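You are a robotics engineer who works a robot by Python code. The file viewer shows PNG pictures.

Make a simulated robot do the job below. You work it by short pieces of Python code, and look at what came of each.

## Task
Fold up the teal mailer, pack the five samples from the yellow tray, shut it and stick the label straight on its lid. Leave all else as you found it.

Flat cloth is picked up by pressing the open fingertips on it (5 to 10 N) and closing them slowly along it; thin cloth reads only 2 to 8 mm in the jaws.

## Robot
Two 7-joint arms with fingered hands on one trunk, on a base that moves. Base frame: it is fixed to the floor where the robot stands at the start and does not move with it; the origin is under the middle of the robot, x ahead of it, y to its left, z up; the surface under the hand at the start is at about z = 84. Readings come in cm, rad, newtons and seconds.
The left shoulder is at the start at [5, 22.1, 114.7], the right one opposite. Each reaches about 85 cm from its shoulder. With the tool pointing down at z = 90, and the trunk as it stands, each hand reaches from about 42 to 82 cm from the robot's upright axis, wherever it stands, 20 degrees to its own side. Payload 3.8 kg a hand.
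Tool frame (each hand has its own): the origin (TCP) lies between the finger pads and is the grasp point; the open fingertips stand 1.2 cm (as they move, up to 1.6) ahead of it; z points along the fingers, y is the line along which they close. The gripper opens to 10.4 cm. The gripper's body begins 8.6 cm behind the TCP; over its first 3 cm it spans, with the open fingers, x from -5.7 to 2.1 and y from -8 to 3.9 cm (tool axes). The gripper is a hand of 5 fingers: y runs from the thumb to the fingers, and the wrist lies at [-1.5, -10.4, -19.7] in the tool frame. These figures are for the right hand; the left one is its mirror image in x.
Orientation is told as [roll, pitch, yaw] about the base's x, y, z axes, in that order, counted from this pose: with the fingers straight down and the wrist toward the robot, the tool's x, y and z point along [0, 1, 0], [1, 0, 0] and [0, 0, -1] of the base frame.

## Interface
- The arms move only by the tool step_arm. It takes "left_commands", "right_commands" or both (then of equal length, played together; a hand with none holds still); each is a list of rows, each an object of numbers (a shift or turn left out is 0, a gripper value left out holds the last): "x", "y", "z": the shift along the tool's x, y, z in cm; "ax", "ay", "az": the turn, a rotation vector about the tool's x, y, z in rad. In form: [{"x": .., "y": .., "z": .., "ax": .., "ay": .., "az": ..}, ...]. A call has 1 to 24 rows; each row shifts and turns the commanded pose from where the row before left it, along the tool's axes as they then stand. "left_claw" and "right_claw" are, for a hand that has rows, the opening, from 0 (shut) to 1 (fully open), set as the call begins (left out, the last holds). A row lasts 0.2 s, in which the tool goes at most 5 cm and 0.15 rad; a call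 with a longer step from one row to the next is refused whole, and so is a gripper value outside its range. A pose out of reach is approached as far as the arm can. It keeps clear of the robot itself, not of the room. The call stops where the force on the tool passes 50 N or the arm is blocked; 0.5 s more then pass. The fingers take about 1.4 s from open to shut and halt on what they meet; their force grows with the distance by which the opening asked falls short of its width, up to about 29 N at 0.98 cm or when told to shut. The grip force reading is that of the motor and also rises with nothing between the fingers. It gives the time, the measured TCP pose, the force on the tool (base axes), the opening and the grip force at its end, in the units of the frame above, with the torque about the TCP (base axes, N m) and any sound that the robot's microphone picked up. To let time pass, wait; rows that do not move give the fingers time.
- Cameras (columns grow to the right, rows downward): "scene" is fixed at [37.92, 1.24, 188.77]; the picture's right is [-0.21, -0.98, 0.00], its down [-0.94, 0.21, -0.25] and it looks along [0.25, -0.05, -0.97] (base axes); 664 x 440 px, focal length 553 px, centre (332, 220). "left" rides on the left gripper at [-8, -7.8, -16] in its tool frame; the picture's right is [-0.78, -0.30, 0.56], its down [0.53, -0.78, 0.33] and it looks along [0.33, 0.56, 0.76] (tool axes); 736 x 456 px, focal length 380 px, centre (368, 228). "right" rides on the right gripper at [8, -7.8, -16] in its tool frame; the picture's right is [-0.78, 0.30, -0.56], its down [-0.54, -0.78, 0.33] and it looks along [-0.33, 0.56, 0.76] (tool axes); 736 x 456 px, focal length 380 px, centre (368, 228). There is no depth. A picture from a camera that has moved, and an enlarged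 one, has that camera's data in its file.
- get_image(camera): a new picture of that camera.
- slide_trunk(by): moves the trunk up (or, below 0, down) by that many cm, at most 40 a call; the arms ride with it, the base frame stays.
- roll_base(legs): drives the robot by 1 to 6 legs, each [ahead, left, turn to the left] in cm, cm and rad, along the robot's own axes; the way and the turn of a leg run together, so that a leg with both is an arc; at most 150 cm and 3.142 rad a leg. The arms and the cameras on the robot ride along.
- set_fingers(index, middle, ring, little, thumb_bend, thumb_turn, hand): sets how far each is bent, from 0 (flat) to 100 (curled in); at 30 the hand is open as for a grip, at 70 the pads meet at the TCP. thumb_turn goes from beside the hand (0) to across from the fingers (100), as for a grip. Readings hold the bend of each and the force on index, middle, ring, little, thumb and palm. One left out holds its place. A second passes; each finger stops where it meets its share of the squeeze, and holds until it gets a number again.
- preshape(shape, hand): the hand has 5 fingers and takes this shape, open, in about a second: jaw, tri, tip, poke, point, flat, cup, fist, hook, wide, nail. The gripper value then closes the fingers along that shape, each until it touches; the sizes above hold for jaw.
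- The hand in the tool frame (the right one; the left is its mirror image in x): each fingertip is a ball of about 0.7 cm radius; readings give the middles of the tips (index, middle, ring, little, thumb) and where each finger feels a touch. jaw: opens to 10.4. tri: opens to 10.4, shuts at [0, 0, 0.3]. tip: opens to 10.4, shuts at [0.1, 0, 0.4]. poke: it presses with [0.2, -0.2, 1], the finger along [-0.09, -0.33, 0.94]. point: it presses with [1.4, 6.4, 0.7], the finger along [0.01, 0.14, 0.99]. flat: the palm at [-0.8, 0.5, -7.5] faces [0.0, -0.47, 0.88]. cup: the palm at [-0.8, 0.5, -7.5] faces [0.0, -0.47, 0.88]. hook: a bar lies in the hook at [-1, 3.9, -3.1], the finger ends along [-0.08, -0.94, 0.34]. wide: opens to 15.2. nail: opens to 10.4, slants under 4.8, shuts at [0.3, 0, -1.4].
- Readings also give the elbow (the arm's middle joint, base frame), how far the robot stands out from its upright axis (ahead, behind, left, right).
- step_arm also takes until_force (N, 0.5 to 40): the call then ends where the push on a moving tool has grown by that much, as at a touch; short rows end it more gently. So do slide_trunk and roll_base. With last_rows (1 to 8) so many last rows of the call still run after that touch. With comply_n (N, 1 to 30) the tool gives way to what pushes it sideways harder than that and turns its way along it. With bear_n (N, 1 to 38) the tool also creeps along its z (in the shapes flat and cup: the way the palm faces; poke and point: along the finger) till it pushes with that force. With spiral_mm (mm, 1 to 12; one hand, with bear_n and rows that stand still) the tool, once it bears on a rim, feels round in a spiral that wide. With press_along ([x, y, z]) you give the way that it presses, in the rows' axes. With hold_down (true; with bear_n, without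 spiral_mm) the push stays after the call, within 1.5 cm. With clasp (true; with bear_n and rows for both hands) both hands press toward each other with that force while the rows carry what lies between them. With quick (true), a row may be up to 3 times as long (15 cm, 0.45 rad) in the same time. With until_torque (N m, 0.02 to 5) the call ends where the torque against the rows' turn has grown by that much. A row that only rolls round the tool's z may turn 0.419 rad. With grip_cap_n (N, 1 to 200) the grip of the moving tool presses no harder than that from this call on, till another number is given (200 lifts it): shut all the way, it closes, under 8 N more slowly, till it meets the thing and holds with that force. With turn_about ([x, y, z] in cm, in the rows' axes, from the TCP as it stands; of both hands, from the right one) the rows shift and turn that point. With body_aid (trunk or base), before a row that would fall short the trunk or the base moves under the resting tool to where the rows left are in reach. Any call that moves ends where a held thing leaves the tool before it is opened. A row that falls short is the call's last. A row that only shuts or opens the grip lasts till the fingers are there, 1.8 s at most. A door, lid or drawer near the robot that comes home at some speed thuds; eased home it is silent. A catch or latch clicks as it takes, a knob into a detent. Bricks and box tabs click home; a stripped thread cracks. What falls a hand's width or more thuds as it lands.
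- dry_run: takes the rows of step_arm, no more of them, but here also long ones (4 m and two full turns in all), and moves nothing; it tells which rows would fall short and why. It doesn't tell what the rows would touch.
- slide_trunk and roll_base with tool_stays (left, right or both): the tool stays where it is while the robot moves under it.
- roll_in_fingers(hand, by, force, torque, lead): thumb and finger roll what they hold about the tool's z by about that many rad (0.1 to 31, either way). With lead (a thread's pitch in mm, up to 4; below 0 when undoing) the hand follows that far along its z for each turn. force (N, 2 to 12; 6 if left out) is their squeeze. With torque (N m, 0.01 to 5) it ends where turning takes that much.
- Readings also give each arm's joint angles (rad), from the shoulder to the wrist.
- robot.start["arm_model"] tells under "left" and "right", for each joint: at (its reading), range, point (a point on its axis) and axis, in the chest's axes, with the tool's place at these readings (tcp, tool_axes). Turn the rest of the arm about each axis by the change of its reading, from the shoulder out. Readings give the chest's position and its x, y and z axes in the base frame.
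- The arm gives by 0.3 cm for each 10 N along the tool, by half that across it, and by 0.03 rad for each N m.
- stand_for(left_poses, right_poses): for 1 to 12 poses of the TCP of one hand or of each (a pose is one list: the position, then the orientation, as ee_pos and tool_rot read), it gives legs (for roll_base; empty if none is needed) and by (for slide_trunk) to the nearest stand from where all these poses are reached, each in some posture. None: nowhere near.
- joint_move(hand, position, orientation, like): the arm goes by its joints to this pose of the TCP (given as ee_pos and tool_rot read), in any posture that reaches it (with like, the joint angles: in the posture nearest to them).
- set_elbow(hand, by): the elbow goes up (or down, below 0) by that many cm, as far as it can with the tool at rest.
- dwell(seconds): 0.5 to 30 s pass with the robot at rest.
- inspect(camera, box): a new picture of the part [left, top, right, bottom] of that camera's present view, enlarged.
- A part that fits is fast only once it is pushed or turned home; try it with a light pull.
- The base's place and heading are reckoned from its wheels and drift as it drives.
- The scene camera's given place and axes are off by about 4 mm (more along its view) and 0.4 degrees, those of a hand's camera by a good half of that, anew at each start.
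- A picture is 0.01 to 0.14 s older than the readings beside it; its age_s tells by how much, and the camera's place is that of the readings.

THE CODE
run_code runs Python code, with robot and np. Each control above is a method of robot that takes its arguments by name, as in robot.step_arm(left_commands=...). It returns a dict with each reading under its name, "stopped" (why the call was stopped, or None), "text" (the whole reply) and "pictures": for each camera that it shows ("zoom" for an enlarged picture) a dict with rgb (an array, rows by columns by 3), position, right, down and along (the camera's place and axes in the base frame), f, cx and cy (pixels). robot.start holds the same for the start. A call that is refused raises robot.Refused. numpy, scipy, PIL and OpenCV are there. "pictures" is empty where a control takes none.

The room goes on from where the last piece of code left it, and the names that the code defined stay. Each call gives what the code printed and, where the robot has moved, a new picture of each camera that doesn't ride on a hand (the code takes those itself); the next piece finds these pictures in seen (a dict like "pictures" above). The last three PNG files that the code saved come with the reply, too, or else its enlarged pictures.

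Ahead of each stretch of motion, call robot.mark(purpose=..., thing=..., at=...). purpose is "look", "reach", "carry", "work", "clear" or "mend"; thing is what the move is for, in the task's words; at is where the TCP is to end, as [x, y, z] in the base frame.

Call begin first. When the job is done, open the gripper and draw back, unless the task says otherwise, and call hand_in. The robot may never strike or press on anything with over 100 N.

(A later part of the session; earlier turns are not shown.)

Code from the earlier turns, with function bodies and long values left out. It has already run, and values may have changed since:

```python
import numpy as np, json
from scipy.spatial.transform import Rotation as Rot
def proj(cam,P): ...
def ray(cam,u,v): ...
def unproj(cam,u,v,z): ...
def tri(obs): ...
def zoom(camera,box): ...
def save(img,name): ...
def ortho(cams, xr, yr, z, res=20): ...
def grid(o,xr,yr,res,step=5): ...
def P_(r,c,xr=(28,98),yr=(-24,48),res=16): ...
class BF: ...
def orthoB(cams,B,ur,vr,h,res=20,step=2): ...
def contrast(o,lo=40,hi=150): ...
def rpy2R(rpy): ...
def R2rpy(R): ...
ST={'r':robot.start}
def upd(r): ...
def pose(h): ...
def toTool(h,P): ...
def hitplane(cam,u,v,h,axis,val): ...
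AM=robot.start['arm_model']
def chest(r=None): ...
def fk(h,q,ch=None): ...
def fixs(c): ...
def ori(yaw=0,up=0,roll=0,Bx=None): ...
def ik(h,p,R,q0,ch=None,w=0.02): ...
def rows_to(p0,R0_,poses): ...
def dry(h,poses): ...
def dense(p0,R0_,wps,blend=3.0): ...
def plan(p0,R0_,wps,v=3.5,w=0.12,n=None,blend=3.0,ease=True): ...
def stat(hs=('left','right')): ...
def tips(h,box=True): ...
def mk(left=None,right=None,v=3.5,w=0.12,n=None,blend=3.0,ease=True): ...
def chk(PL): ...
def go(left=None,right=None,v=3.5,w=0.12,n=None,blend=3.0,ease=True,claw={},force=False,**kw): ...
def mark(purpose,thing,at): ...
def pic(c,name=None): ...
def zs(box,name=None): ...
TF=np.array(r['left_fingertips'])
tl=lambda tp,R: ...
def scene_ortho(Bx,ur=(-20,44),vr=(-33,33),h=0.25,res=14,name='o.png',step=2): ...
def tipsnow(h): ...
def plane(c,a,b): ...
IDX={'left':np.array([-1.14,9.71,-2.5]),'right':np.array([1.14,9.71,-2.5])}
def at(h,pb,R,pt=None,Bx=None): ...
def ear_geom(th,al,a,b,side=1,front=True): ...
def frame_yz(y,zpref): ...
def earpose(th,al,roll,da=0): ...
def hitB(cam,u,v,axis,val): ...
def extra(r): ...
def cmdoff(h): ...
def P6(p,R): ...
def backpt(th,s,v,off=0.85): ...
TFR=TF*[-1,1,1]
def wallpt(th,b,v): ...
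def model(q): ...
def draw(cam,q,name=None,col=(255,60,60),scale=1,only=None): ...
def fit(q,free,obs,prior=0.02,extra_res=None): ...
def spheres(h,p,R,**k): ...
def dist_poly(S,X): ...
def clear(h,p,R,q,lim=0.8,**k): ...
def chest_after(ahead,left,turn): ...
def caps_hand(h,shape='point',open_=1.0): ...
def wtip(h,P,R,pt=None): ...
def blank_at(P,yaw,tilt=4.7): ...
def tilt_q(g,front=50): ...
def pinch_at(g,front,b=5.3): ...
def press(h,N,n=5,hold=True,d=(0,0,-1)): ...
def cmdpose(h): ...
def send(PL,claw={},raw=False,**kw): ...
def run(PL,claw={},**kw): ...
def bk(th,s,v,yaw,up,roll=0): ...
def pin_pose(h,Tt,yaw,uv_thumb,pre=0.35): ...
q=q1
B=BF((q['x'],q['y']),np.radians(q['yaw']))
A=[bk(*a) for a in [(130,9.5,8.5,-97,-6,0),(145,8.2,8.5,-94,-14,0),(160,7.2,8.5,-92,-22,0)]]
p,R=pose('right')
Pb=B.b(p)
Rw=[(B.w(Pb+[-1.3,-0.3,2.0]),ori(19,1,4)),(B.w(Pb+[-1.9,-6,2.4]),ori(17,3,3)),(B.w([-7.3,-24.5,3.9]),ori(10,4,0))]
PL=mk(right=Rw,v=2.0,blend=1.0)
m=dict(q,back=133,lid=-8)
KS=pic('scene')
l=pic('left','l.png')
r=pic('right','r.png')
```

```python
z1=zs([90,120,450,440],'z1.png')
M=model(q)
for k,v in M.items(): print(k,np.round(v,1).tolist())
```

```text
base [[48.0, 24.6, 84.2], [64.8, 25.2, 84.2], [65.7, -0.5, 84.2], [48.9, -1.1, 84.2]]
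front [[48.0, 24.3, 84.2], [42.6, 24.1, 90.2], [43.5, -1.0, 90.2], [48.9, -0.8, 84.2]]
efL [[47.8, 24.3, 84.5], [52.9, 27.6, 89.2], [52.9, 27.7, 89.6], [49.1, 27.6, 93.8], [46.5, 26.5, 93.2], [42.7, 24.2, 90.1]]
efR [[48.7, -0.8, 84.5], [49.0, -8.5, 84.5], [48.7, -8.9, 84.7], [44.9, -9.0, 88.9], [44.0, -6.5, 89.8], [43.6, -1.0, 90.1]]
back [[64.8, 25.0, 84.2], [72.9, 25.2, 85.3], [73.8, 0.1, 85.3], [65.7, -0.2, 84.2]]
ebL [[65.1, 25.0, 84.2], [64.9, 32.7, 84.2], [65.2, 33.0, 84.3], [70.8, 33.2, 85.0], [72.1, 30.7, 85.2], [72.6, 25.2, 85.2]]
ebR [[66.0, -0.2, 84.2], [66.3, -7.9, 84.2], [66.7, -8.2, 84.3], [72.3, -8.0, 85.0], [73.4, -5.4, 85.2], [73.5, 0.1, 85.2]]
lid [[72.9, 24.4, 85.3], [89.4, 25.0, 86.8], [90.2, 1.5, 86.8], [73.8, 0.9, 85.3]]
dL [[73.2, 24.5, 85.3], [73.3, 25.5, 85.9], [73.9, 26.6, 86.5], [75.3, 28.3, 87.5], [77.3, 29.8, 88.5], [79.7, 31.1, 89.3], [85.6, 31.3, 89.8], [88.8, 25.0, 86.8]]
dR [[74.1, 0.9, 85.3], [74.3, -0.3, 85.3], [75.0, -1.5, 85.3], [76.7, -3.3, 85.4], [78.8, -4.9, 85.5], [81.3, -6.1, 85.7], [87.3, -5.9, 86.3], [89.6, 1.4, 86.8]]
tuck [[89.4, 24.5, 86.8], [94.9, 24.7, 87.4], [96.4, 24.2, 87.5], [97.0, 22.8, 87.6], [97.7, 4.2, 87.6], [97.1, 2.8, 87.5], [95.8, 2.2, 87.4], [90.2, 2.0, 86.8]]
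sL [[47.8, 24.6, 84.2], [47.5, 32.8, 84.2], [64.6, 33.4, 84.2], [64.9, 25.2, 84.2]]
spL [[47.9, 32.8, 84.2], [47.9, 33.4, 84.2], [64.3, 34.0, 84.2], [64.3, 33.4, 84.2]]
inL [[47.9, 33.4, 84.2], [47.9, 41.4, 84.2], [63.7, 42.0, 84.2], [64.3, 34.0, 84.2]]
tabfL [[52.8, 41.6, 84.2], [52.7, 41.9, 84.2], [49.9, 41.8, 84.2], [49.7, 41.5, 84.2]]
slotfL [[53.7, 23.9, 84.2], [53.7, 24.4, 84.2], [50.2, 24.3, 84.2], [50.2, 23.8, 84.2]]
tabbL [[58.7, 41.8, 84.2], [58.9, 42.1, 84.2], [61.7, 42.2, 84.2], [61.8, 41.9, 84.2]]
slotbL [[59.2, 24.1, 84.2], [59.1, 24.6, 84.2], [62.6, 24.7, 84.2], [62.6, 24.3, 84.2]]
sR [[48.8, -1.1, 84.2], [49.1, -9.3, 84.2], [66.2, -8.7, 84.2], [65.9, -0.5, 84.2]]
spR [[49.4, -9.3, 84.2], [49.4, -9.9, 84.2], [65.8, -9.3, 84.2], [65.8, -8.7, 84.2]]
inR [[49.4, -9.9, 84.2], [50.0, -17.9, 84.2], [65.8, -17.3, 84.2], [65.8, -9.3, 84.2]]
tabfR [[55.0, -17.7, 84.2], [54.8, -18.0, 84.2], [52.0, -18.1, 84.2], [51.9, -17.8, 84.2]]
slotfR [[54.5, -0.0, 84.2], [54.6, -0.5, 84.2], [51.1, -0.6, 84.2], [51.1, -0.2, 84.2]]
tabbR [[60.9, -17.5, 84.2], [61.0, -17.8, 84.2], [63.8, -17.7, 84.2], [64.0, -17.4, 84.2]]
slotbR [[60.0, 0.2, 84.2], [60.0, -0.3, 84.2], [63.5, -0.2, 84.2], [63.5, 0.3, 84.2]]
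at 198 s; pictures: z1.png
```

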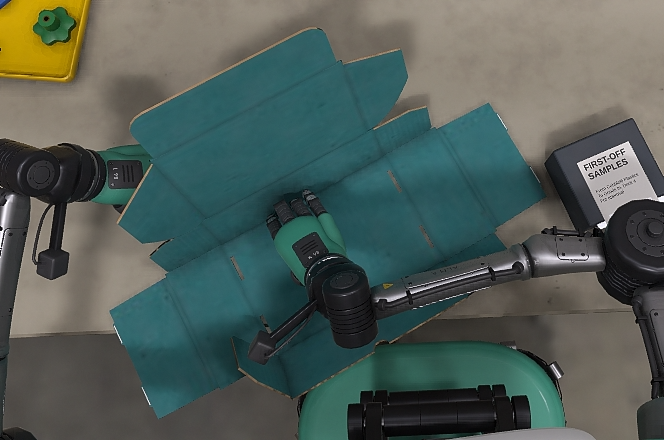

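```python
q0=dict(q); q0.update(x=51,y=12,yaw=14,back=60,lid=-2)
obs=[(z1,'inL',1,158.5,418.5),(z1,'inL',2,109.5,311),(z1,'inR',1,546,196),(z1,'inR',2,488,102),(z1,'dR',5,408,77),(z1,'dR',6,401,49),(z1,'lid',2,342,62)]
res=fit(q0,['x','y','yaw','back','lid','dR'],obs)
print(res)
qq=res[0] if isinstance(res,tuple) else res
draw(z1,qq,'o.png',scale=2)
draw(r,qq,'r2.png'); draw(l,qq,'l2.png')
```

```text
{'x': 50.58, 'y': 9.68, 'yaw': 17.2, 'back': 77.06, 'lid': -2.75, 'dR': -0.23} res cm [0.07 0.11 0.13 0.08 0.01 0.04 0.15]
{'x': 50.57901820516108, 'y': 9.680511721671184, 'z': 84.2, 'yaw': 17.200531392527296, 'pitch': 0.0, 'roll': 0.0, 'front': 47.897286598829226, 'back': 77.06465290951887, 'lid': -2.753504211240866, 'tuck': 0.0, 'efL': 66.52176662738012, 'efR': 0.0, 'ebL': 0.0, 'ebR': 0.0, 'dL': 27.541747265831088, 'dR': -0.22874687953389464, 'sL': 0.0, 's1L': 0.0, 's2L': 0.0, 'sR': 0.0, 's1R': 0.0, 's2R': 0.0}
at 198 s; pictures: o.png, r2.png, l2.png
```

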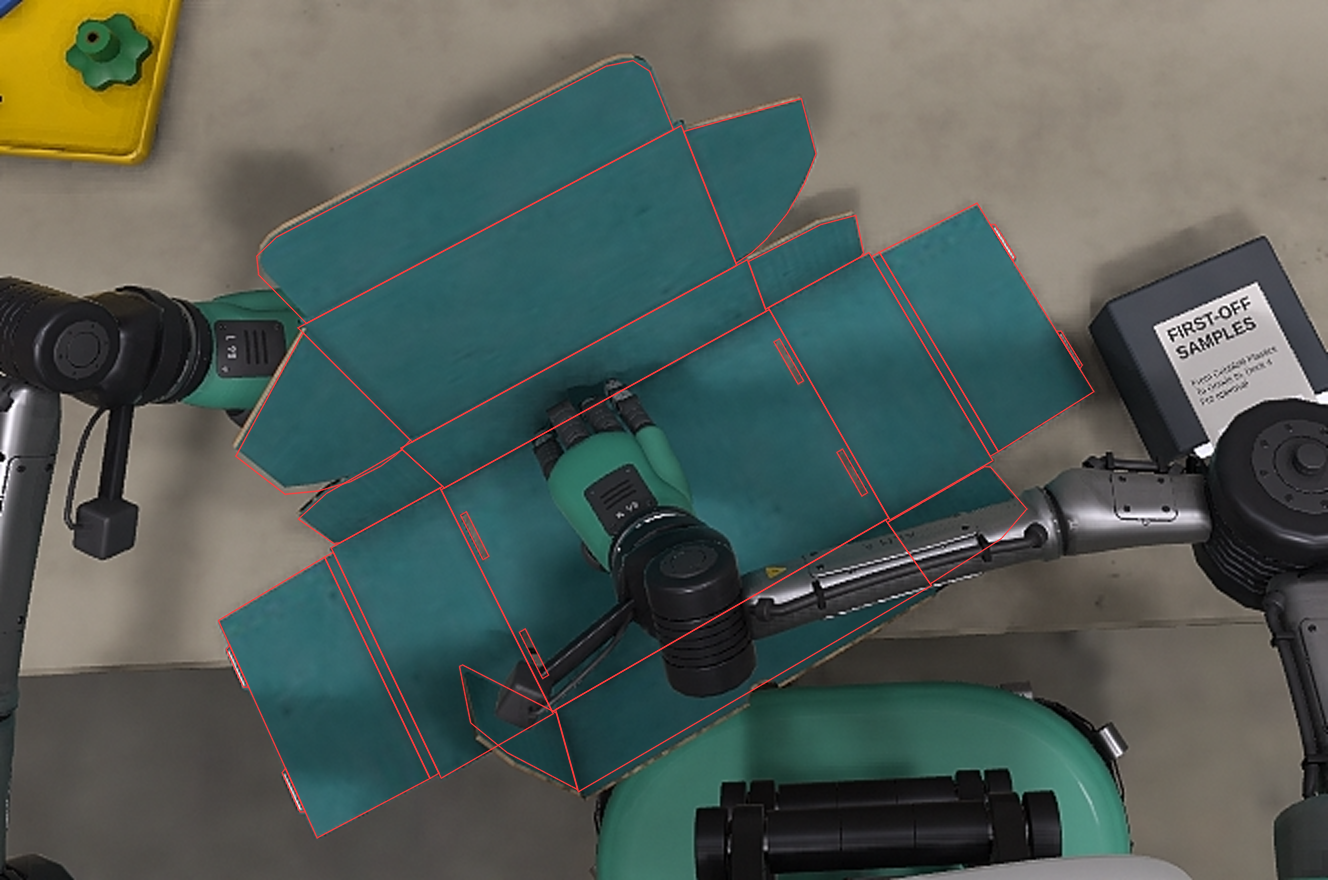

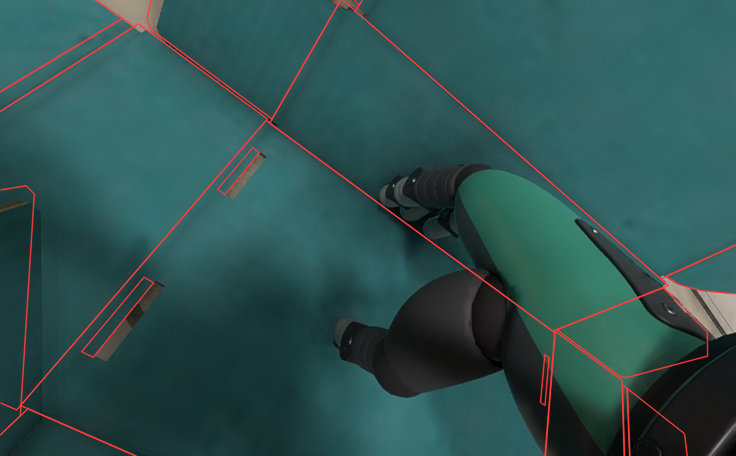

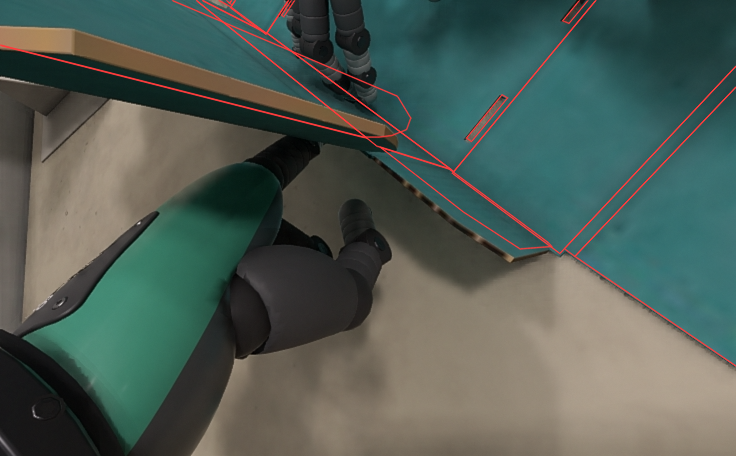

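```python
q=dict(qq); B=BF(np.array([q['x'],q['y'],84.0]) if len(np.atleast_1d(B.c))==3 else np.array([q['x'],q['y']]),np.radians(q['yaw'])) if False else B
import inspect as _i
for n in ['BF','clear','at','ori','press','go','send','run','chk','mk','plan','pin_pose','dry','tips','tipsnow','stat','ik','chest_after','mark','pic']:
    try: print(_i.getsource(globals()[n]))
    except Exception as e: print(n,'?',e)
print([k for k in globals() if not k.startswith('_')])
```

```text
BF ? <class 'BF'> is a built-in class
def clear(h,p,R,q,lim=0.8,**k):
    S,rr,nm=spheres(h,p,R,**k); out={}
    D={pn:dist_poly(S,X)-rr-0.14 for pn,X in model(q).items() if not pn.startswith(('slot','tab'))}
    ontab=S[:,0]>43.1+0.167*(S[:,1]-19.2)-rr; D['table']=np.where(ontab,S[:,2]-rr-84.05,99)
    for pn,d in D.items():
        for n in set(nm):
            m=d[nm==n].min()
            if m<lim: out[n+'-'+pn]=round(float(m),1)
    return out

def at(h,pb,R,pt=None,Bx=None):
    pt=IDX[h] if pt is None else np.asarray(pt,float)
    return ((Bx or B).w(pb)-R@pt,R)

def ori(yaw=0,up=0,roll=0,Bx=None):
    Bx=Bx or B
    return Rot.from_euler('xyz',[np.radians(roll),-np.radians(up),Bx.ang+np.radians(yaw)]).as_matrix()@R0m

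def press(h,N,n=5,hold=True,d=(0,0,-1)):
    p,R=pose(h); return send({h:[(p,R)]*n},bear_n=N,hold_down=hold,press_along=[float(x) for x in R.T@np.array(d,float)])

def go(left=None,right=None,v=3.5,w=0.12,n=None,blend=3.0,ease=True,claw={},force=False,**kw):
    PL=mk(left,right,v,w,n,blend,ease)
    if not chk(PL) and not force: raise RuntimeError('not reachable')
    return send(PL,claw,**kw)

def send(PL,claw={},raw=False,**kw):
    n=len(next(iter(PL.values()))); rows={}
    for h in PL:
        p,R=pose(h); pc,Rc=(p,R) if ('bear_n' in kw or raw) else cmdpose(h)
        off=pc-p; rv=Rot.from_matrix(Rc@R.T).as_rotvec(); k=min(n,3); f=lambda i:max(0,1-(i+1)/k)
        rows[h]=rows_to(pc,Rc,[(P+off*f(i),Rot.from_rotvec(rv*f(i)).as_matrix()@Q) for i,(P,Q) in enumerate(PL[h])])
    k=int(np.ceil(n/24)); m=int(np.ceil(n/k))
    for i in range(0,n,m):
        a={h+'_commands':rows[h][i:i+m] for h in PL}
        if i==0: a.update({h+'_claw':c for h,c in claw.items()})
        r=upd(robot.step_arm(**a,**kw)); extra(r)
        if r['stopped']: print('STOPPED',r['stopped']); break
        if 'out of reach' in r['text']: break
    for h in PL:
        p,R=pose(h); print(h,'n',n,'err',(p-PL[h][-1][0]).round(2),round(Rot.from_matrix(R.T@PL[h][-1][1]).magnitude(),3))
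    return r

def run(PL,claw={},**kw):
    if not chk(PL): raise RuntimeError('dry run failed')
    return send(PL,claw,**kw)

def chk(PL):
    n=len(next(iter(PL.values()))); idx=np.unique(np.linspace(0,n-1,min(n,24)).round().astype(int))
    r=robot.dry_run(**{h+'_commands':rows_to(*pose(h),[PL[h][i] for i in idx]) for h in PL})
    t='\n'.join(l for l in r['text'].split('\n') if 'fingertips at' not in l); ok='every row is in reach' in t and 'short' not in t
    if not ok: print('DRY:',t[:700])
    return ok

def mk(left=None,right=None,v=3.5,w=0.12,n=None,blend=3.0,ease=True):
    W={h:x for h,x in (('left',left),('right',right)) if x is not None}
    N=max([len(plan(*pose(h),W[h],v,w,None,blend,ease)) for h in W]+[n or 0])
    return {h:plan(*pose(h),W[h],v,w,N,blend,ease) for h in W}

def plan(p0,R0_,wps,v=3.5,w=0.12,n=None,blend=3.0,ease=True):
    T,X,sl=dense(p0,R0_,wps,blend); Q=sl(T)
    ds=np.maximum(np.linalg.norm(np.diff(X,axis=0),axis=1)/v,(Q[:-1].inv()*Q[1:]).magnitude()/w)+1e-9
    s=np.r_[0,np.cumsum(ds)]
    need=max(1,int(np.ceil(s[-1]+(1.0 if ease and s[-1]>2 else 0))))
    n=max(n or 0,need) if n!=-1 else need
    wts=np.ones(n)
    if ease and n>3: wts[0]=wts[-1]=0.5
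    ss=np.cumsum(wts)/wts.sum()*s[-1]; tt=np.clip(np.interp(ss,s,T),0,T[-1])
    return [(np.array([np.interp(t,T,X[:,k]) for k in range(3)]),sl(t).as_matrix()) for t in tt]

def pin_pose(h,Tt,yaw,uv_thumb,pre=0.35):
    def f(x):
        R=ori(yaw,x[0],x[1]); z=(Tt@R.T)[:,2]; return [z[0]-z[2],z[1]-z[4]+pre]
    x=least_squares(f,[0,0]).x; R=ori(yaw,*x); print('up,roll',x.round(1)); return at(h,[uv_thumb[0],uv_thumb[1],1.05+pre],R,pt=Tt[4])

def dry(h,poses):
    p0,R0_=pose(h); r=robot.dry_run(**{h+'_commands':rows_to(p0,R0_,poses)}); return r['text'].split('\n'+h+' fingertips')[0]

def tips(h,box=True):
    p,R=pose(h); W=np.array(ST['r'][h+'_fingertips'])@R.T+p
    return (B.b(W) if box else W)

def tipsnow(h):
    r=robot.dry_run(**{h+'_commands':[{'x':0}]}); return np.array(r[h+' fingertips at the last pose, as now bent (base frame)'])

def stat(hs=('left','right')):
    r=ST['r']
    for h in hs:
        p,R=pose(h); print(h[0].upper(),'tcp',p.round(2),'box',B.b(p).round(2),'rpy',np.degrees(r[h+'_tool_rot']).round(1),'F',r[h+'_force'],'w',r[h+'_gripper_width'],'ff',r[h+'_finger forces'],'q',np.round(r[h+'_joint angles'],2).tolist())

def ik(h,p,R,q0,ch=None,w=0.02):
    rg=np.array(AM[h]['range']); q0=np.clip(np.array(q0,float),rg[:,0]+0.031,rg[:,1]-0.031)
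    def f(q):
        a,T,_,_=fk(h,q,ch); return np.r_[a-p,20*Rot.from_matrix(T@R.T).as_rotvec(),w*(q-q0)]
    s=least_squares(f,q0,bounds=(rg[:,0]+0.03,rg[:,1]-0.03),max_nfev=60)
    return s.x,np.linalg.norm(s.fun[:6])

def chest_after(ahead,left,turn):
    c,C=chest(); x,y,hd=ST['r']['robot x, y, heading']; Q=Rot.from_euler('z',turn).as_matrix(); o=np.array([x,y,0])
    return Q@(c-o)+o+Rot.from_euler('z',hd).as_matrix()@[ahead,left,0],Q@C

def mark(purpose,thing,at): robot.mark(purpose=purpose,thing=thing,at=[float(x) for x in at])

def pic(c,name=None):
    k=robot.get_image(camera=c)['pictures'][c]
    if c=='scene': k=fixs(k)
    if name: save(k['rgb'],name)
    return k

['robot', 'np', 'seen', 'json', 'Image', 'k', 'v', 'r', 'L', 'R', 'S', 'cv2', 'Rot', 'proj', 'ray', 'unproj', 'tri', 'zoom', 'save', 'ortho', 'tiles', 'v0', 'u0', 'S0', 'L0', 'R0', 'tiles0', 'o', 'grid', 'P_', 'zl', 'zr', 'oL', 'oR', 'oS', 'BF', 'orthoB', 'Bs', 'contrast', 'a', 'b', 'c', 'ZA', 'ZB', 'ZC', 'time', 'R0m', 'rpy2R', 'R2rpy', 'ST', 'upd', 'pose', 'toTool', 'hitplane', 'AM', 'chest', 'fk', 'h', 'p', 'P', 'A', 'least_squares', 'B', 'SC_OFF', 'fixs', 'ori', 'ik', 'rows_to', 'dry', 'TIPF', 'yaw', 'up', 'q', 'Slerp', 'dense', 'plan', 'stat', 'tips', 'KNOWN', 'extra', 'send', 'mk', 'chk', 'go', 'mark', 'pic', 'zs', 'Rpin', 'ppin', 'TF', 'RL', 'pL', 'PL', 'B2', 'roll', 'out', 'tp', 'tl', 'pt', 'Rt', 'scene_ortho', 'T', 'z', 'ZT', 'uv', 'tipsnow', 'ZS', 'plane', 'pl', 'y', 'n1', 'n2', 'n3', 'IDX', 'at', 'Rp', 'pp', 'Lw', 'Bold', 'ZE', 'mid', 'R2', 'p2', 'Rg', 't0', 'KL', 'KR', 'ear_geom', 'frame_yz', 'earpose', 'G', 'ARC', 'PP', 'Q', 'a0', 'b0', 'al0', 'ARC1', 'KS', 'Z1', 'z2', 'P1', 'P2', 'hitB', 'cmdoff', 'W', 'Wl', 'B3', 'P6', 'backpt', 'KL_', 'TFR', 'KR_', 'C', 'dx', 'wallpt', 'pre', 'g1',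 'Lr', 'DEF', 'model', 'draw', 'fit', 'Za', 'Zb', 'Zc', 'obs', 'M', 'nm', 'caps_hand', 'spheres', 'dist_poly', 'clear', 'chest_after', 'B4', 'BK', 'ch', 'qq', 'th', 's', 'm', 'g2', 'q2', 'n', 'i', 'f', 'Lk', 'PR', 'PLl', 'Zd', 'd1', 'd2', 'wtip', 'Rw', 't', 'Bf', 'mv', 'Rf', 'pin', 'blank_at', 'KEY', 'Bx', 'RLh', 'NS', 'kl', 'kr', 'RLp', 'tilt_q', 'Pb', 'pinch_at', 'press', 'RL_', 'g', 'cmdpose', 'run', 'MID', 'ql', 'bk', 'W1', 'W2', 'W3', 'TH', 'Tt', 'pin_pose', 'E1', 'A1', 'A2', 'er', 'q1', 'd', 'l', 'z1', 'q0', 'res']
at 198 s; pictures: none, as the robot has not moved
```

```python
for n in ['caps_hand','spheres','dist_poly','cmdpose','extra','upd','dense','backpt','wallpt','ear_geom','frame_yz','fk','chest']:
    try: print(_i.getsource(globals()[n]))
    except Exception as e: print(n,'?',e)
print(vars(B), IDX, TF, TFR)
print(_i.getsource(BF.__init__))
rr=upd(robot.dwell(seconds=0.5)) if False else ST['r']
for k,v in rr.items():
    if k not in('pictures','text'): print(k,':',v)
```

```text
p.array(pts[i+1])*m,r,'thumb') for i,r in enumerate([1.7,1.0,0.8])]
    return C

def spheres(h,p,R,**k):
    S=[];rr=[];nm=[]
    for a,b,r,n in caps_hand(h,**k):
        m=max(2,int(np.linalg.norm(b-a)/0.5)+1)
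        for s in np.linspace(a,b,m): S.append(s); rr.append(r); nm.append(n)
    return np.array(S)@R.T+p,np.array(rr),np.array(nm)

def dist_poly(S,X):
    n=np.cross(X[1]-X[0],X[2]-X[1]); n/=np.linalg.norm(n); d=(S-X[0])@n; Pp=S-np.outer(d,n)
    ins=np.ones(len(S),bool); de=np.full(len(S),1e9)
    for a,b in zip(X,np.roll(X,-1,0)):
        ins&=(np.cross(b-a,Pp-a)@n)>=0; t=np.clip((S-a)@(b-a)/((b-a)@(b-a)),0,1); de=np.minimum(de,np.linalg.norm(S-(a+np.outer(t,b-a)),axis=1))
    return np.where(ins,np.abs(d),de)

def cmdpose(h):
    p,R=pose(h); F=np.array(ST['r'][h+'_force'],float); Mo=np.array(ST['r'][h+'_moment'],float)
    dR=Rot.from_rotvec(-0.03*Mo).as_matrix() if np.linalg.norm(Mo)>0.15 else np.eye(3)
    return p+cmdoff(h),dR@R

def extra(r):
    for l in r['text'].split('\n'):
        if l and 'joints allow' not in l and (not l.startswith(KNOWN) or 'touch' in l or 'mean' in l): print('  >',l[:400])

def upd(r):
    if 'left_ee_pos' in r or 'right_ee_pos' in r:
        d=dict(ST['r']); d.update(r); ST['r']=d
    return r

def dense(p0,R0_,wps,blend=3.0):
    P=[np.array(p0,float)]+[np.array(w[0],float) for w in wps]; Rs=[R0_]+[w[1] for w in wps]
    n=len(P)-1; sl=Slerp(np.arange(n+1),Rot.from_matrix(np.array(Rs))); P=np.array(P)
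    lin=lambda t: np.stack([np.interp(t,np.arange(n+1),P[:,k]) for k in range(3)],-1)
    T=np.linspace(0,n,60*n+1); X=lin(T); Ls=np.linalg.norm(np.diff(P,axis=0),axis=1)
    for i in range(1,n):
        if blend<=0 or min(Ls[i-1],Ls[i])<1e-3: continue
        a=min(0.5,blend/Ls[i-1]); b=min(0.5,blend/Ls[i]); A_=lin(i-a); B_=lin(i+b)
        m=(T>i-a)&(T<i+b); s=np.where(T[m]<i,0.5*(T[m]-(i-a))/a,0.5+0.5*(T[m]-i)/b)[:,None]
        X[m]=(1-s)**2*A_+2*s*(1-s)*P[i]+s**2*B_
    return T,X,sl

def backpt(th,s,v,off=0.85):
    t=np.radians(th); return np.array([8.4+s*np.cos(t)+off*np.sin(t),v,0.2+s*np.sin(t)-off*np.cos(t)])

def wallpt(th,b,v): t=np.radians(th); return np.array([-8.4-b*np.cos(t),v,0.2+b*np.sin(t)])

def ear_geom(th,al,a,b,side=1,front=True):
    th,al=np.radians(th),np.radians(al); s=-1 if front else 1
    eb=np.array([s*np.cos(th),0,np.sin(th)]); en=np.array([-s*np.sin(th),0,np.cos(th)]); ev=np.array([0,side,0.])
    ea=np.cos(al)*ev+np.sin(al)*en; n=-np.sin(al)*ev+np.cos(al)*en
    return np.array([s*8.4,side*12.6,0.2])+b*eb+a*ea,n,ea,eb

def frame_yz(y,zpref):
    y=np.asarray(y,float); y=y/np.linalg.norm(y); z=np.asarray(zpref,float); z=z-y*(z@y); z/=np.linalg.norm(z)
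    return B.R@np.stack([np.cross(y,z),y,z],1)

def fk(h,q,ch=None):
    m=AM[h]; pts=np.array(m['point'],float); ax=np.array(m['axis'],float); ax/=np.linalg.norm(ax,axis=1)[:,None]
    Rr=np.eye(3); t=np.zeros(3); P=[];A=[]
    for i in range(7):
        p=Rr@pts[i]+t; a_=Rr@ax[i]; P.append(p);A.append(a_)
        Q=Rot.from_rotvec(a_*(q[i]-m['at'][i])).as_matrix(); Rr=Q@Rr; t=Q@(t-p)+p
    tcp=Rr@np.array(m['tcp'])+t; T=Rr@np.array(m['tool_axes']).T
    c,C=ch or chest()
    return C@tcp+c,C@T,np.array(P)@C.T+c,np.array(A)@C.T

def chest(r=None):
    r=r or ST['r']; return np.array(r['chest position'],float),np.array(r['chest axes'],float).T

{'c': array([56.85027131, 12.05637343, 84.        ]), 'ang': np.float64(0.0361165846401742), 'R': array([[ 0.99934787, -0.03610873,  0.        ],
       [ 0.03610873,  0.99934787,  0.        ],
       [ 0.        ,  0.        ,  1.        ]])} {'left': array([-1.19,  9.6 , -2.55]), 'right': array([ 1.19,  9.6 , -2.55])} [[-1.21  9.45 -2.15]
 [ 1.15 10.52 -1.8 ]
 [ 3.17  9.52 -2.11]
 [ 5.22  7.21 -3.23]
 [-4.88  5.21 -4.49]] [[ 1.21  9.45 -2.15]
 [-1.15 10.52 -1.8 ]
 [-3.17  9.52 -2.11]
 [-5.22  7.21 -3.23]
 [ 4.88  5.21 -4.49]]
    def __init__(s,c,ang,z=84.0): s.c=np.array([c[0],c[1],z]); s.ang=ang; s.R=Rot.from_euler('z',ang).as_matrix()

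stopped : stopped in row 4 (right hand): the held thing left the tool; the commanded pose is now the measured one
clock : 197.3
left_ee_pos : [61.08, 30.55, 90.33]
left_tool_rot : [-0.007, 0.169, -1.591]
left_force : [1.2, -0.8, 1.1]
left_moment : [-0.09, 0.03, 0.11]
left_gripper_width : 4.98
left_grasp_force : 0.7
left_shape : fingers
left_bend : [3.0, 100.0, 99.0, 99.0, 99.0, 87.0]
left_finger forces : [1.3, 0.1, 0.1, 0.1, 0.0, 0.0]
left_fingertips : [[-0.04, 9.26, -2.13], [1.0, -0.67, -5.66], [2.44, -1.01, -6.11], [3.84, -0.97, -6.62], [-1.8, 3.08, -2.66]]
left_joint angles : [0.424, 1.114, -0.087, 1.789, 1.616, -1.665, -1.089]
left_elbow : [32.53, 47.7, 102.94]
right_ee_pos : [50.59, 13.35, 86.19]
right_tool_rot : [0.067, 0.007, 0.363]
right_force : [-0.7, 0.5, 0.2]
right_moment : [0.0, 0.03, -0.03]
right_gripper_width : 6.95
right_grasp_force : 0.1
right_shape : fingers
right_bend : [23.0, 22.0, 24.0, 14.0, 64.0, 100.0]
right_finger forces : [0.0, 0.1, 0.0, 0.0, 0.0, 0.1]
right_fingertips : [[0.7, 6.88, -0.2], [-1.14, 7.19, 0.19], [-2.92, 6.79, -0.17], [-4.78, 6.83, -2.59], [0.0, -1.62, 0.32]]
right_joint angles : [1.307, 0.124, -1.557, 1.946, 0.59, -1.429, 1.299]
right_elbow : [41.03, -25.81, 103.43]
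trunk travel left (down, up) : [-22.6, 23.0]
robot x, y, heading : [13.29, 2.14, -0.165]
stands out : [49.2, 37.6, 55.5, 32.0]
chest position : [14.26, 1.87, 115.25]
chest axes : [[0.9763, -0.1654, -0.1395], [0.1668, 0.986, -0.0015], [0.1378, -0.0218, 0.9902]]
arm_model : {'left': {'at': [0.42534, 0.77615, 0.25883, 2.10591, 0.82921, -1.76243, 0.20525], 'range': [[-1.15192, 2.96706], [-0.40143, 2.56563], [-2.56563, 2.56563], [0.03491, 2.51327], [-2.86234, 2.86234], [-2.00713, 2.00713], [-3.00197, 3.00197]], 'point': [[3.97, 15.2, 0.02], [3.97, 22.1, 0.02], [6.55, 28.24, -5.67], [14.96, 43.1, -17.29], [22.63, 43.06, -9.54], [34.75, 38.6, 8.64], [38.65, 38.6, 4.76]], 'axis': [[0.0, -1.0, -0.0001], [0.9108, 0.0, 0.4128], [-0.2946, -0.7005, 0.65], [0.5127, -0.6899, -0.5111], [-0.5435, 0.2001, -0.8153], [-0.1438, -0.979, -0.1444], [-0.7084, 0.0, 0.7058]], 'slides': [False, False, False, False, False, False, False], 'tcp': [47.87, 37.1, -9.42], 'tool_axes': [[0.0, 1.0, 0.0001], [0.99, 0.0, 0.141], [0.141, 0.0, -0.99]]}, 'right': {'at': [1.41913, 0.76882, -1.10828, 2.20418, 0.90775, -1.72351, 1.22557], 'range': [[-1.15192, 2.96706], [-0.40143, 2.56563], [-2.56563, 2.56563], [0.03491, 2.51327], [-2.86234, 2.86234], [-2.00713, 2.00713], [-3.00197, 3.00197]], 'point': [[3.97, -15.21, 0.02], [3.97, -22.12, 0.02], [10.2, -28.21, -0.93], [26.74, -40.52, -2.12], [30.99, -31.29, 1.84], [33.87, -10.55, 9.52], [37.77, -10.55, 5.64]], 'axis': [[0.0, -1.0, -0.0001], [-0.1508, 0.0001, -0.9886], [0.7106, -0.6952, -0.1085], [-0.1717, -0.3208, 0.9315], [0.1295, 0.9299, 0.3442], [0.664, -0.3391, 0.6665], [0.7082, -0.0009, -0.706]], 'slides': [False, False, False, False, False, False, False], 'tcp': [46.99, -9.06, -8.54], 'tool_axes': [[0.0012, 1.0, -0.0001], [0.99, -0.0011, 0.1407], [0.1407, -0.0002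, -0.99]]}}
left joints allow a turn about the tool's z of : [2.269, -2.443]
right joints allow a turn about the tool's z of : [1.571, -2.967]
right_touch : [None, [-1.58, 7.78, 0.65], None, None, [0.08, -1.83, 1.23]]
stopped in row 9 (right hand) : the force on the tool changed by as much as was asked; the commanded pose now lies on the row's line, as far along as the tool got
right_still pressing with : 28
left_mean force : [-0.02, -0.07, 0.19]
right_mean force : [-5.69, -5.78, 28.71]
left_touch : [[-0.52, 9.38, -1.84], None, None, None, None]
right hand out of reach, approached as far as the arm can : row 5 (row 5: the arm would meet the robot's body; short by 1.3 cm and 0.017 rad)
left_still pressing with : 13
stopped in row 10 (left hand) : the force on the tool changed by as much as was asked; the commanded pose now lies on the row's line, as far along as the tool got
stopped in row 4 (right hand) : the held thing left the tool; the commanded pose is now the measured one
at 198 s; pictures: none, as the robot has not moved
```

```python
q=dict(x=50.58,y=9.68,z=84.2,yaw=17.2,pitch=0,roll=0,front=48,back=77,lid=-2.7,tuck=0,efL=66,efR=0,ebL=0,ebR=0,dL=27.5,dR=0,sL=0,s1L=0,s2L=0,sR=0,s1R=0,s2R=0)
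B=BF([q['x'],q['y']],np.radians(q['yaw'])); stat(); print(tips('left').round(1),tips('right').round(1))
zr=zoom('right',[300,130,736,400]); save(zr['rgb'],'zr.png')
```

```text
L tcp [61.08 30.55 90.33] box [16.2  16.83  6.33] rpy [ -0.4   9.7 -91.2] F [1.2, -0.8, 1.1] w 4.98 ff [1.3, 0.1, 0.1, 0.1, 0.0, 0.0] q [0.42, 1.11, -0.09, 1.79, 1.62, -1.66, -1.09]
R tcp [50.59 13.35 86.19] box [1.09 3.5  2.19] rpy [ 3.8  0.4 20.8] F [-0.7, 0.5, 0.2] w 6.95 ff [0.0, 0.1, 0.0, 0.0, 0.0, 0.1] q [1.31, 0.12, -1.56, 1.95, 0.59, -1.43, 1.3]
[[13.2  7.8  6.9]
 [17.1 16.2 12. ]
 [18.5 16.  12.5]
 [19.8 15.5 13. ]
 [13.4 14.1  8.4]] [[ 7.9  4.6  2.4]
 [ 8.3  2.8  1.9]
 [ 8.1  1.   2.1]
 [ 8.2 -1.   4.4]
 [-0.5  3.4  1.9]]
at 198 s; pictures: zr.png
```

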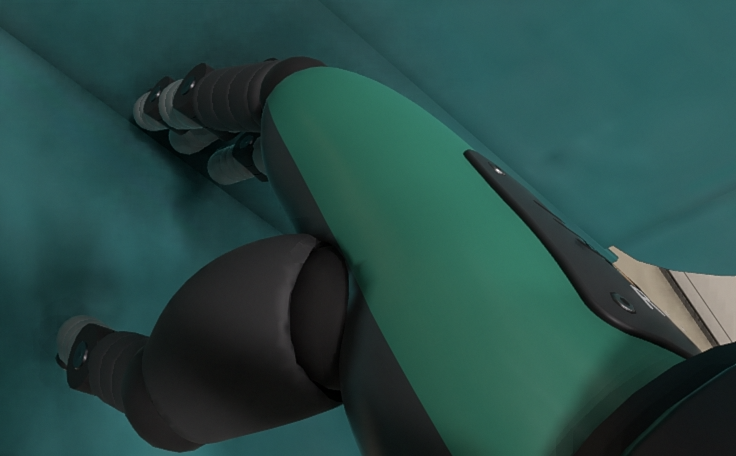

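```python
for op in (1.0,0.5,0.0):
    print(op,[(np.round(a,1).tolist(),np.round(b,1).tolist(),r_,n_) for a,b,r_,n_ in caps_hand('right','jaw',op)])
print(robot.start['text'][:3000])
```

```text
1.0 [([0.2, -5.5, -13.2], [0.6, 0.6, -8.2], 1.7, 'palm'), ([-1.6, -5.5, -13.4], [-1.6, 0.8, -8.3], 1.9, 'palm'), ([-3.4, -5.5, -13.2], [-4.2, 0.6, -8.2], 1.6, 'palm'), ([-1.5, -7.2, -15.3], [-1.5, -10.4, -19.7], 3.4, 'wrist'), ([8.0, -8.3, -16.8], [8.0, -8.3, -16.8], 2.2, 'cam'), ([8.0, -8.3, -16.8], [-0.0, -8.0, -16.5], 0.9, 'cam'), ([0.6, 1.6, -7.3], [0.6, 4.4, -3.6], 0.95, 'finger'), ([0.6, 4.4, -3.6], [0.6, 5.2, -1.3], 0.85, 'finger'), ([0.6, 5.2, -1.3], [0.6, 5.9, 0.3], 0.72, 'finger'), ([-1.1, 1.6, -7.3], [-1.1, 4.4, -3.5], 0.95, 'finger'), ([-1.1, 4.4, -3.5], [-1.1, 5.2, -1.2], 0.85, 'finger'), ([-1.1, 5.2, -1.2], [-1.1, 5.9, 0.4], 0.72, 'finger'), ([-2.8, 1.6, -7.3], [-2.8, 4.4, -3.7], 0.95, 'finger'), ([-2.8, 4.4, -3.7], [-2.8, 5.2, -1.6], 0.85, 'finger'), ([-2.8, 5.2, -1.6], [-2.8, 5.9, 0.0], 0.72, 'finger'), ([-4.3, 1.6, -7.3], [-4.3, 4.4, -4.5], 0.95, 'finger'), ([-4.3, 4.4, -4.5], [-4.3, 5.2, -3.2], 0.85, 'finger'), ([-4.3, 5.2, -3.2], [-4.3, 5.9, -1.6], 0.72, 'finger'), ([0.6, -4.0, -10.3], [-0.0, -4.1, -5.4], 1.7, 'thumb'), ([-0.0, -4.1, -5.4], [-0.0, -5.7, -2.0], 1.1, 'thumb'), ([-0.0, -5.7, -2.0], [-0.0, -6.0, 0.2], 0.75, 'thumb')]
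0.5 [([0.2, -5.5, -13.2], [0.6, 0.6, -8.2], 1.7, 'palm'), ([-1.6, -5.5, -13.4], [-1.6, 0.8, -8.3], 1.9, 'palm'), ([-3.4, -5.5, -13.2], [-4.2, 0.6, -8.2], 1.6, 'palm'), ([-1.5, -7.2, -15.3], [-1.5, -10.4, -19.7], 3.4, 'wrist'), ([8.0, -8.3, -16.8], [8.0, -8.3, -16.8], 2.2, 'cam'), ([8.0, -8.3, -16.8], [-0.0, -8.0, -16.5], 0.9, 'cam'), ([0.6, 1.6, -7.3], [0.6, 3.5, -3.6], 0.95, 'finger'), ([0.6, 3.5, -3.6], [0.6, 3.1, -1.3], 0.85, 'finger'), ([0.6, 3.1, -1.3], [0.6, 3.3, 0.3], 0.72, 'finger'), ([-1.1, 1.6, -7.3], [-1.1, 3.5, -3.5], 0.95, 'finger'), ([-1.1, 3.5, -3.5], [-1.1, 3.1, -1.2], 0.85, 'finger'), ([-1.1, 3.1, -1.2], [-1.1, 3.3, 0.4], 0.72, 'finger'), ([-2.8, 1.6, -7.3], [-2.8, 3.5, -3.7], 0.95, 'finger'), ([-2.8, 3.5, -3.7], [-2.8, 3.1, -1.6], 0.85, 'finger'), ([-2.8, 3.1, -1.6], [-2.8, 3.3, 0.0], 0.72, 'finger'), ([-4.3, 1.6, -7.3], [-4.3, 3.5, -4.5], 0.95, 'finger'), ([-4.3, 3.5, -4.5], [-4.3, 3.1, -3.2], 0.85, 'finger'), ([-4.3, 3.1, -3.2], [-4.3, 3.3, -1.6], 0.72, 'finger'), ([0.6, -4.0, -10.3], [-0.0, -3.5, -5.4], 1.7, 'thumb'), ([-0.0, -3.5, -5.4], [-0.0, -3.3, -2.0], 1.1, 'thumb'), ([-0.0, -3.3, -2.0], [-0.0, -3.4, 0.2], 0.75, 'thumb')]
0.0 [([0.2, -5.5, -13.2], [0.6, 0.6, -8.2], 1.7, 'palm'), ([-1.6, -5.5, -13.4], [-1.6, 0.8, -8.3], 1.9, 'palm'), ([-3.4, -5.5, -13.2], [-4.2, 0.6, -8.2], 1.6, 'palm'), ([-1.5, -7.2, -15.3], [-1.5, -10.4, -19.7], 3.4, 'wrist'), ([8.0, -8.3, -16.8], [8.0, -8.3, -16.8], 2.2, 'cam'), ([8.0, -8.3, -16.8], [-0.0, -8.0, -16.5], 0.9, 'cam'), ([0.6, 1.6, -7.3], [0.6, 2.6, -3.6], 0.95, 'finger'), ([0.6, 2.6, -3.6], [0.6, 0.9, -1.3], 0.85, 'finger'), ([0.6, 0.9, -1.3], [0.6, 0.7, 0.3], 0.72, 'finger'), ([-1.1, 1.6, -7.3], [-1.1, 2.6, -3.5], 0.95, 'finger'), ([-1.1, 2.6, -3.5], [-1.1, 0.9, -1.2], 0.85, 'finger'), ([-1.1, 0.9, -1.2], [-1.1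, 0.7, 0.4], 0.72, 'finger'), ([-2.8, 1.6, -7.3], [-2.8, 2.6, -3.7], 0.95, 'finger'), ([-2.8, 2.6, -3.7], [-2.8, 0.9, -1.6], 0.85, 'finger'), ([-2.8, 0.9, -1.6], [-2.8, 0.7, 0.0], 0.72, 'finger'), ([-4.3, 1.6, -7.3], [-4.3, 2.6, -4.5], 0.95, 'finger'), ([-4.3, 2.6, -4.5], [-4.3, 0.9, -3.2], 0.85, 'finger'), ([-4.3, 0.9, -3.2], [-4.3, 0.7, -1.6], 0.72, 'finger'), ([0.6, -4.0, -10.3], [-0.0, -2.9, -5.4], 1.7, 'thumb'), ([-0.0, -2.9, -5.4], [-0.0, -0.9, -2.0], 1.1, 'thumb'), ([-0.0, -0.9, -2.0], [-0.0, -0.8, 0.2], 0.75, 'thumb')]
clock: 0.0
left_ee_pos: [47.24, 37.07, 99.01]
left_tool_rot: [0.0, -0.001, -0.001]
left_force: [-0.6, -0.4, 0.2]
left_moment: [-0.01, 0.01, -0.03]
left_gripper_width: 10.4
left_grasp_force: 0.0
left_shape: jaw
left_bend: [30.0, 30.0, 30.0, 30.0, 30.0, 97.0]
left_finger forces: [0.0, 0.0, 0.0, 0.0, 0.1, 0.1]
left_fingertips: [[-0.56, 5.72, 0.28], [1.08, 5.85, 0.38], [2.69, 6.09, -0.04], [4.28, 5.68, -1.95], [0.0, -5.93, 0.14]]
left_joint angles: [0.426, 0.777, 0.258, 2.107, 0.829, -1.763, 0.206]
left_elbow: [13.64, 42.92, 95.86]
right_ee_pos: [46.54, -8.98, 100.09]
right_tool_rot: [-0.001, -0.002, 0.0]
right_force: [0.0, 0.2, -0.7]
right_moment: [0.0, -0.02, 0.03]
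right_gripper_width: 10.35
right_grasp_force: 0.1
right_shape: jaw
right_bend: [30.0, 30.0, 30.0, 30.0, 30.0, 97.0]
right_finger forces: [0.0, 0.0, 0.1, 0.1, 0.1, 0.1]
right_fingertips: [[0.63, 5.75, 0.32], [-1.08, 5.89, 0.4], [-2.78, 5.98, -0.01], [-4.29, 5.67, -1.9], [0.07, -5.91, 0.13]]
right_joint angles: [1.419, 0.768, -1.108, 2.204, 0.908, -1.723, 1.225]
right_elbow: [27.23, -40.44, 109.41]
trunk travel left (down, up): [-22.5, 23.1]
robot x, y, heading: [-0.4, -0.19, 0.001]
stands out: [54.8, 31.6, 50.4, 47.2]
chest position: [1.09, 0.04, 115.05]
chest axes: [[0.99, 0.0, -0.1411], [0.0, 1.0, -0.0001], [0.1411, 0.0001, 0.99]]
at 198 s; pictures: none, as the robot has not moved
```

```python
WIDE={'left':np.array([1.1,8.6,-1.2]),'right':np.array([-1.1,8.6,-1.2])}
Z3=np.zeros(3)
RP=[at('right',wallpt(56,4.0,-3.8),ori(0,30),Z3),at('right',wallpt(88,4.0,-3.8),ori(0,-8),Z3)]
LP=[at('left',[10.5,18.5,3],ori(-100,0)),at('left',[6.5,7.5,2.5],ori(-95,0)),at('left',[-6.3,8,2.5],ori(-85,0)),
    at('left',[-4,31,-1.3],ori(-80,50),WIDE['left']),at('left',[-4,22,9],ori(-85,50),WIDE['left']),at('left',[-3,13.6,13],ori(-90,45),WIDE['left']),at('left',[-3,12.5,4],ori(-90,0),Z3)]
x0,y0,h0=ST['r']['robot x, y, heading']
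def chest_at(x,y,hd):
    d=Rot.from_euler('z',-h0).as_matrix()@[x-x0,y-y0,0]; return chest_after(d[0],d[1],hd-h0)
def margin(h,qv):
    rg=np.array(AM[h]['range']); return float(np.min(np.minimum(qv-rg[:,0],rg[:,1]-qv)))
for cand in [(3,2,0),(3,6,0),(3,2,12),(3,7,12),(2,4,17),(4,10,8),(1,0,17)]:
    ch=chest_at(cand[0],cand[1],np.radians(cand[2])); out=[]
    for h,PS in (('right',RP),('left',LP)):
        qv=np.array(ST['r'][h+'_joint angles'])
        for p,R in PS:
            qv,e=ik(h,p,R,qv,ch); out.append((round(e,1),round(margin(h,qv),2),round(qv[3],1)))
    print(cand,out)
```

```text
(3, 2, 0) [(np.float64(0.0), 0.09, np.float64(2.4)), (np.float64(0.0), 0.39, np.float64(2.1)), (np.float64(0.0), 0.3, np.float64(1.1)), (np.float64(0.0), 0.46, np.float64(1.5)), (np.float64(0.0), 0.29, np.float64(2.2)), (np.float64(0.0), 0.15, np.float64(1.2)), (np.float64(0.0), 0.29, np.float64(1.7)), (np.float64(0.0), 0.39, np.float64(1.9)), (np.float64(0.0), 0.28, np.float64(2.1))]
(3, 6, 0) [(np.float64(0.5), 0.03, np.float64(2.5)), (np.float64(0.0), 0.31, np.float64(2.2)), (np.float64(0.0), 0.4, np.float64(1.3)), (np.float64(0.0), 0.56, np.float64(1.6)), (np.float64(0.0), 0.25, np.float64(2.3)), (np.float64(0.0), 0.47, np.float64(1.4)), (np.float64(0.0), 0.48, np.float64(1.8)), (np.float64(0.0), 0.52, np.float64(2.0)), (np.float64(0.0), 0.38, np.float64(2.1))]
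(3, 2, 12) [(np.float64(1.5), 0.03, np.float64(2.5)), (np.float64(0.0), 0.22, np.float64(2.3)), (np.float64(0.0), 0.31, np.float64(0.8)), (np.float64(0.0), 0.44, np.float64(1.3)), (np.float64(0.0), 0.45, np.float64(2.1)), (np.float64(0.0), 0.43, np.float64(1.1)), (np.float64(0.0), 0.44, np.float64(1.6)), (np.float64(0.0), 0.59, np.float64(1.8)), (np.float64(0.0), 0.56, np.float64(1.9))]
(3, 7, 12) [(np.float64(4.0), 0.03, np.float64(2.5)), (np.float64(0.0), 0.12, np.float64(2.4)), (np.float64(0.0), 0.4, np.float64(1.0)), (np.float64(0.0), 0.56, np.float64(1.4)), (np.float64(0.0), 0.41, np.float64(2.1)), (np.float64(0.0), 0.46, np.float64(1.3)), (np.float64(0.0), 0.65, np.float64(1.8)), (np.float64(0.0), 0.64, np.float64(1.9)), (np.float64(0.0), 0.51, np.float64(2.0))]
(2, 4, 17) [(np.float64(3.3), 0.03, np.float64(2.5)), (np.float64(0.0), 0.14, np.float64(2.4)), (np.float64(0.0), 0.34, np.float64(0.6)), (np.float64(0.0), 0.45, np.float64(1.2)), (np.float64(0.0), 0.54, np.float64(2.0)), (np.float64(0.0), 0.4, np.float64(1.1)), (np.float64(0.0), 0.59, np.float64(1.6)), (np.float64(0.0), 0.68, np.float64(1.7)), (np.float64(0.0), 0.5, np.float64(1.8))]
(4, 10, 8) [(np.float64(4.6), 0.03, np.float64(2.5)), (np.float64(0.0), 0.1, np.float64(2.4)), (np.float64(0.0), 0.37, np.float64(1.3)), (np.float64(0.0), 0.5, np.float64(1.5)), (np.float64(0.0), 0.3, np.float64(2.2)), (np.float64(0.0), 0.52, np.float64(1.5)), (np.float64(0.0), 0.61, np.float64(1.9)), (np.float64(0.0), 0.5, np.float64(2.0)), (np.float64(0.0), 0.45, np.float64(2.1))]
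(1, 0, 17) [(np.float64(0.8), 0.03, np.float64(2.5)), (np.float64(0.0), 0.25, np.float64(2.3)), (np.float64(0.8), 0.16, np.float64(0.2)), (np.float64(0.0), 0.63, np.float64(1.0)), (np.float64(0.0), 0.63, np.float64(1.9)), (np.float64(0.0), 0.33, np.float64(0.9)), (np.float64(0.0), 0.28, np.float64(1.4)), (np.float64(0.0), 0.44, np.float64(1.6)), (np.float64(0.0), 0.69, np.float64(1.7))]
at 198 s; pictures: none, as the robot has not moved
```

```python
mark('mend','front wall of the teal mailer',RP[0][0])
r=upd(robot.roll_base(legs=[[-10.7,-0.9,0.13]],tool_stays='both')); extra(r); print(r['stopped'],r['robot x, y, heading']); stat()
z1=zs([90,120,450,440]); draw(z1,q,'o.png',scale=2)
r_=pic('right'); draw(r_,q,'r2.png'); l_=pic('left'); draw(l_,q,'l2.png')
```

```text
> left_touch: [[-1.6, 10.5, -3.82], -, -, -, -]
  > right_touch: [-, [-1.08, 8.13, 0.32], -, -, -]
None [2.59, 2.14, -0.041]
L tcp [61.   30.46 90.24] box [16.1  16.77  6.24] rpy [ -0.3  10.  -91. ] F [0.5, 0.4, -0.4] w 5.79 ff [1.0, 0.0, 0.0, 0.1, 0.1, 0.0] q [1.14, 0.63, -0.53, 1.1, 1.31, -1.79, -1.33]
R tcp [50.47 13.37 86.22] box [0.99 3.56 2.22] rpy [ 3.7  0.4 20.8] F [-0.7, -0.9, -0.4] w 6.98 ff [0.1, 1.2, 0.1, 0.0, 0.1, 0.0] q [1.36, 0.23, -1.48, 1.7, 0.69, -1.27, 1.14]
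at 202 s; pictures: scene, o.png, r2.png, l2.png
```

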